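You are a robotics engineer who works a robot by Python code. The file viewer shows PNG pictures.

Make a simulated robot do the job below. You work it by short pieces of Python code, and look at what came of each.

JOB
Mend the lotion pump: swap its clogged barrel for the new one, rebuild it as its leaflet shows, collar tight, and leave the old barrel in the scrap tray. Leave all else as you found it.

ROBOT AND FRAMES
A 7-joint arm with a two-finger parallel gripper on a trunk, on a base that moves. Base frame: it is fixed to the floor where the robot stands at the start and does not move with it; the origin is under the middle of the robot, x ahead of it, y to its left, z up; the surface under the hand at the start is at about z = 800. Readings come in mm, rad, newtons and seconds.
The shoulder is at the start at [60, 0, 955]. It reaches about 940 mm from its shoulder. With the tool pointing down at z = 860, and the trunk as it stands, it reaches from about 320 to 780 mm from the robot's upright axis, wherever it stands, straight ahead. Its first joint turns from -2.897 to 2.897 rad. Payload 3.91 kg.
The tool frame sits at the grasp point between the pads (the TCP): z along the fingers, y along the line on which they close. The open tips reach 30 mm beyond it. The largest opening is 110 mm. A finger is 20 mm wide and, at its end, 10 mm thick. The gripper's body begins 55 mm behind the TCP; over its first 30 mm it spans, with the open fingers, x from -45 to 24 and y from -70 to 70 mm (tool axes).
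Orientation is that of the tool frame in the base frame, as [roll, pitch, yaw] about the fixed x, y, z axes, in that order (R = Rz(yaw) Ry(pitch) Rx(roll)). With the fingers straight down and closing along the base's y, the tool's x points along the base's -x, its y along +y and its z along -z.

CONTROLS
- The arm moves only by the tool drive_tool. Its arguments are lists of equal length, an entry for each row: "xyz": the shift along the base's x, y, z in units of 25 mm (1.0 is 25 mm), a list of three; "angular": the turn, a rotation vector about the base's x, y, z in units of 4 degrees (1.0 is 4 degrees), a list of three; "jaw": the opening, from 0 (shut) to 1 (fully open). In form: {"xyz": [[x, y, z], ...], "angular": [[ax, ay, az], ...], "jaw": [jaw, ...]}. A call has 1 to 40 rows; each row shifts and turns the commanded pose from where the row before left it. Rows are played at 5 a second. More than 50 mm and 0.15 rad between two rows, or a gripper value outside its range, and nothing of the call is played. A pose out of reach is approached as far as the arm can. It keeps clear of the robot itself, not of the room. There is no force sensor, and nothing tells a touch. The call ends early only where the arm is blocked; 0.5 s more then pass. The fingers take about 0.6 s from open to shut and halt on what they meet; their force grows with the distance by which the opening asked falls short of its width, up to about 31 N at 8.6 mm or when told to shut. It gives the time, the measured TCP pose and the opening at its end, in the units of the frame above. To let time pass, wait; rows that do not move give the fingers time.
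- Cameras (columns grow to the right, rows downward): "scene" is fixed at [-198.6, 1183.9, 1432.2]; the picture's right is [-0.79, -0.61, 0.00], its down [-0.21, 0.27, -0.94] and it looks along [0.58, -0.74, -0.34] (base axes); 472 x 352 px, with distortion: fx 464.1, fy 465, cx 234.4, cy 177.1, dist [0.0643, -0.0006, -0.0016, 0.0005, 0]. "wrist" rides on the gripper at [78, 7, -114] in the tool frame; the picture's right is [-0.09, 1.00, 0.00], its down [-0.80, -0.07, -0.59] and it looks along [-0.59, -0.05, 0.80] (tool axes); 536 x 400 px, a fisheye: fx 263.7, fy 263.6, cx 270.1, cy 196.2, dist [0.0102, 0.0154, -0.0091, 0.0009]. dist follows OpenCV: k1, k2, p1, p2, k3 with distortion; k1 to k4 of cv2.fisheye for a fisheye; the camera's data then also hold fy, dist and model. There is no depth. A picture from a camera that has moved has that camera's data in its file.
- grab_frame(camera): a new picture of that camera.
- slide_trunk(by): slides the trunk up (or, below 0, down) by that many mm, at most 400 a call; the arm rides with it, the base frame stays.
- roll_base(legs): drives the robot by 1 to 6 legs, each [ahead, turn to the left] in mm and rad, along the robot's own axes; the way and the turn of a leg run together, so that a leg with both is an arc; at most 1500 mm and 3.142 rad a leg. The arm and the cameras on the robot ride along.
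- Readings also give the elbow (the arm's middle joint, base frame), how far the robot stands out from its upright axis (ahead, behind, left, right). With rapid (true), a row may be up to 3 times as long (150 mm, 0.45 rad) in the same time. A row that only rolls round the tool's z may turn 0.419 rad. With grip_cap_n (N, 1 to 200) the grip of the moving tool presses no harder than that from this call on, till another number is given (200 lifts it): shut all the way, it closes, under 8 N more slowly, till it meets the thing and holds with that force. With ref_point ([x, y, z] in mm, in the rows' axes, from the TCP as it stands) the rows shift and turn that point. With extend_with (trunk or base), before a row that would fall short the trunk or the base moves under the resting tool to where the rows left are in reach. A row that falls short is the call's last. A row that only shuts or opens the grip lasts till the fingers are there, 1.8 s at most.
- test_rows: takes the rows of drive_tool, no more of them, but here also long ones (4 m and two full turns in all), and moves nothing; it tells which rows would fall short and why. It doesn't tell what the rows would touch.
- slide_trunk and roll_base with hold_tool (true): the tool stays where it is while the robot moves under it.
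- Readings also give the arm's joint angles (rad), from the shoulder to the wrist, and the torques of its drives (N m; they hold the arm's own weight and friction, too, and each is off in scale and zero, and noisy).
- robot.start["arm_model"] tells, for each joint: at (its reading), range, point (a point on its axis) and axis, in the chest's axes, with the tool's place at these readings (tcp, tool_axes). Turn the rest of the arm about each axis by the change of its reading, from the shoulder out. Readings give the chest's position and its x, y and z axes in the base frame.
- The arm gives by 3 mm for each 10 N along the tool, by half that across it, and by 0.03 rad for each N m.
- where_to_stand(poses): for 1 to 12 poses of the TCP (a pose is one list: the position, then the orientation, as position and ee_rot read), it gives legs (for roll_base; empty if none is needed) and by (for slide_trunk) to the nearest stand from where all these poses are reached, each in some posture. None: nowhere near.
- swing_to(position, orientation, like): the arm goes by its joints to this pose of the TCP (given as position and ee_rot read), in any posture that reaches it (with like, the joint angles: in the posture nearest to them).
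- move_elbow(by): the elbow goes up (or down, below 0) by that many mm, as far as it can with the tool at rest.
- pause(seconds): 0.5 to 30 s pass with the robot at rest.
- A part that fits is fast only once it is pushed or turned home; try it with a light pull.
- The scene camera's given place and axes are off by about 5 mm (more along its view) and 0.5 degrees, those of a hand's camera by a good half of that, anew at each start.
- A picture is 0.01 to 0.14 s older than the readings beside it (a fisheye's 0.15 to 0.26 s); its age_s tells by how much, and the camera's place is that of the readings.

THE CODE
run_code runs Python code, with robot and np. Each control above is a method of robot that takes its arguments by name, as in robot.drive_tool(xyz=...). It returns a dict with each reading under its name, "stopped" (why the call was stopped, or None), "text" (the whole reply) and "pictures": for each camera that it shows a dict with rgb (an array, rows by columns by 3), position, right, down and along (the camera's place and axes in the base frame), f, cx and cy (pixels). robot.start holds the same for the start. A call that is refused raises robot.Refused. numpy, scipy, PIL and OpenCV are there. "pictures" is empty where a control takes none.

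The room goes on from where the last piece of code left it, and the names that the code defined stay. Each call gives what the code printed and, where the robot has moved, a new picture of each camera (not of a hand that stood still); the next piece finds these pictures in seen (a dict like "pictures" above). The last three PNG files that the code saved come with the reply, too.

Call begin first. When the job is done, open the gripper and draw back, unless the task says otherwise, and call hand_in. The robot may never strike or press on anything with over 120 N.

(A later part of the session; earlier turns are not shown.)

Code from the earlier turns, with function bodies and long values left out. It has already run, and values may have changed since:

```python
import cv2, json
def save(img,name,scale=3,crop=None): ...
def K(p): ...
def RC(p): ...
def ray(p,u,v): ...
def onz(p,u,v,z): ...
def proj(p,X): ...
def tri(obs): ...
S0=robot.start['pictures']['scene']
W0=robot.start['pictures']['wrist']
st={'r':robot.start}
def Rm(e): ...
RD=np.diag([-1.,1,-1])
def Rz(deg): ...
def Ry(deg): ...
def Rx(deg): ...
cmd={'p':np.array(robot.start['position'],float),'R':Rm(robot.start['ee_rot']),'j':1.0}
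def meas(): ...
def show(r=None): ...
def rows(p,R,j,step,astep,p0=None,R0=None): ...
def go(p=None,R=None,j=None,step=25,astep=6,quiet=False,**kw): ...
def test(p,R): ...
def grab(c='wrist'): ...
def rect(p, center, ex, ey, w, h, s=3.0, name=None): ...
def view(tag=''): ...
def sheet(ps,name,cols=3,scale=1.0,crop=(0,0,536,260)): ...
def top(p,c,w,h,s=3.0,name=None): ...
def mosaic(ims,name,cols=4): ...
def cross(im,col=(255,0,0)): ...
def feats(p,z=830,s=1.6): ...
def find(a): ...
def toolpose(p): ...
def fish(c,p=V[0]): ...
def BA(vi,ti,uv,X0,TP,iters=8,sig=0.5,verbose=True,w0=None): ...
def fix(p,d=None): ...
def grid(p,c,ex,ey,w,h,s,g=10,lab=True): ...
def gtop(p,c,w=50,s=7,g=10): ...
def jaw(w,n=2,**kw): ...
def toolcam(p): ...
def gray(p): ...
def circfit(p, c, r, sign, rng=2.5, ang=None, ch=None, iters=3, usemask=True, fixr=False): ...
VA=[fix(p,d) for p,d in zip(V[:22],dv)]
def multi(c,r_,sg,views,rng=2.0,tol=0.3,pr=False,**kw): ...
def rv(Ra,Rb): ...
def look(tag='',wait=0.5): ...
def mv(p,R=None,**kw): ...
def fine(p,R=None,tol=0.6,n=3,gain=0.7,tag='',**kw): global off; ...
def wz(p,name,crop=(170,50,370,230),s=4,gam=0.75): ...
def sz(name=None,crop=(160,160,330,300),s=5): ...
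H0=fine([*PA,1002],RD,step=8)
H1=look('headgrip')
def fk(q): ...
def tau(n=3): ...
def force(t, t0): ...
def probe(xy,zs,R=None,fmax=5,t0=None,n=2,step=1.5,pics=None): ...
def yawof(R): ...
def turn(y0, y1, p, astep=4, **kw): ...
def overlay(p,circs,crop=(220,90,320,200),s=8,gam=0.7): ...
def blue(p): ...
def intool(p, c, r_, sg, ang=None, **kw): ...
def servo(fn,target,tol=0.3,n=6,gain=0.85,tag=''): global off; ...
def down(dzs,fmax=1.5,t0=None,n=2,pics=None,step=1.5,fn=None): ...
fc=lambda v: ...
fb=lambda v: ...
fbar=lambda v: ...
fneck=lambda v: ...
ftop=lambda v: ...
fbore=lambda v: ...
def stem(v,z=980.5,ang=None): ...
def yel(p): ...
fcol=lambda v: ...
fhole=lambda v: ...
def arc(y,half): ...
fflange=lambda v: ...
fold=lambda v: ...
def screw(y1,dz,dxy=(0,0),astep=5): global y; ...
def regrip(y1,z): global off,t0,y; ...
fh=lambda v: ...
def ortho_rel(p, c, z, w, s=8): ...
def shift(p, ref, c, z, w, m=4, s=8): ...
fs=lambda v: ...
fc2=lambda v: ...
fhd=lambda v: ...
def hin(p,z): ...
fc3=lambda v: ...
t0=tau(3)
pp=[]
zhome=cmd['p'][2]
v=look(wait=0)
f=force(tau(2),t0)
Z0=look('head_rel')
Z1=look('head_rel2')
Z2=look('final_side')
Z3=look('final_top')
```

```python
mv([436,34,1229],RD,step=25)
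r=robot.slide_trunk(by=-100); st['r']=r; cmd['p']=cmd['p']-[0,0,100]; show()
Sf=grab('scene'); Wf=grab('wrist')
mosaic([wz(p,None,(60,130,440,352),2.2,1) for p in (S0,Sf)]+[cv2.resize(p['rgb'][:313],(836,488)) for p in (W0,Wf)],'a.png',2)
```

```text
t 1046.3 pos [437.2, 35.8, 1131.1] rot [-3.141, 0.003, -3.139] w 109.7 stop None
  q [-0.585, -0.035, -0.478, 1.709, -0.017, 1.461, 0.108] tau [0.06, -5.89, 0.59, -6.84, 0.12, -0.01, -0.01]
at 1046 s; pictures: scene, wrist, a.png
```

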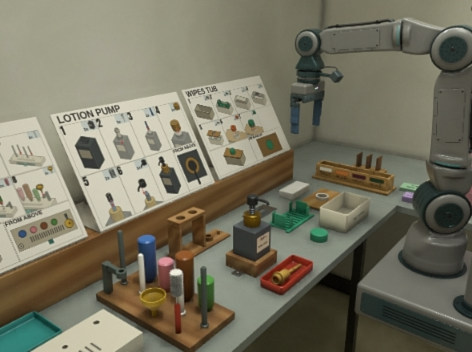

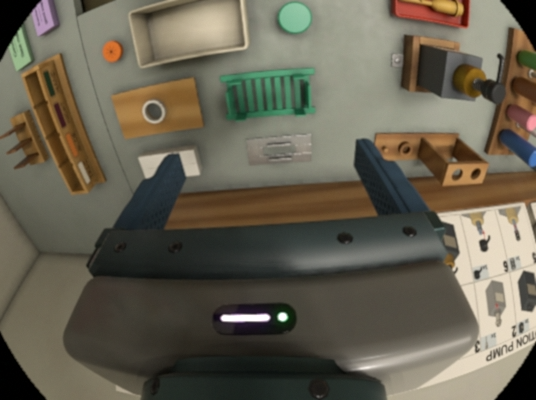

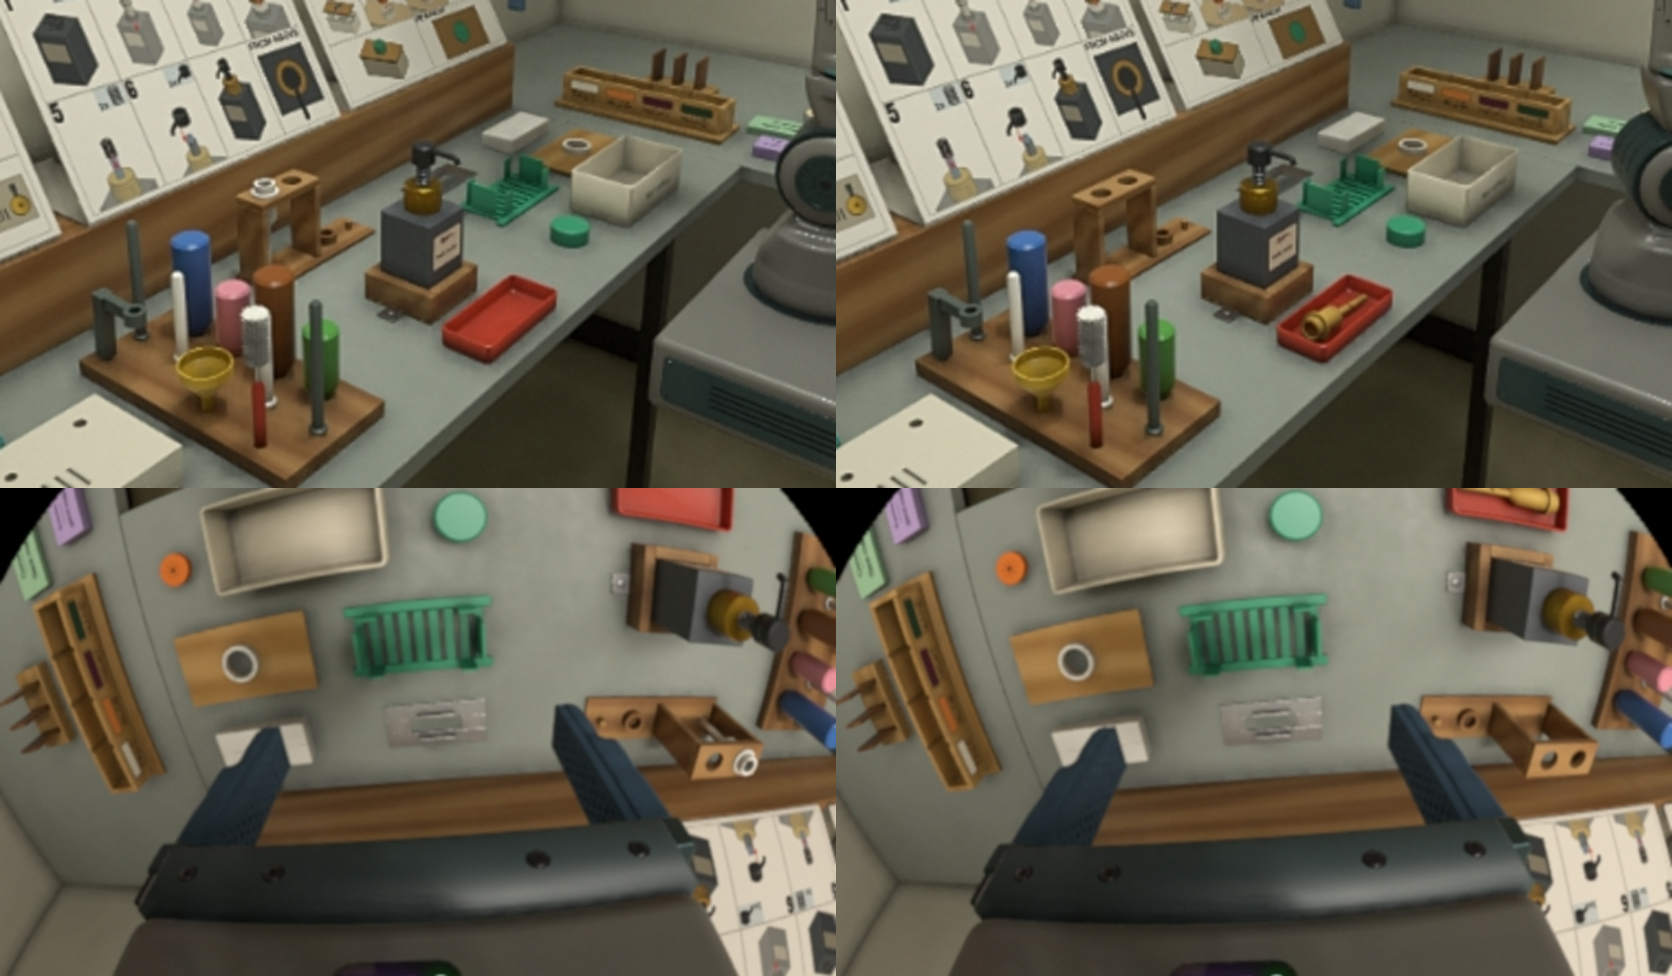

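Request:
hand_in()

```text
Handed in.
```

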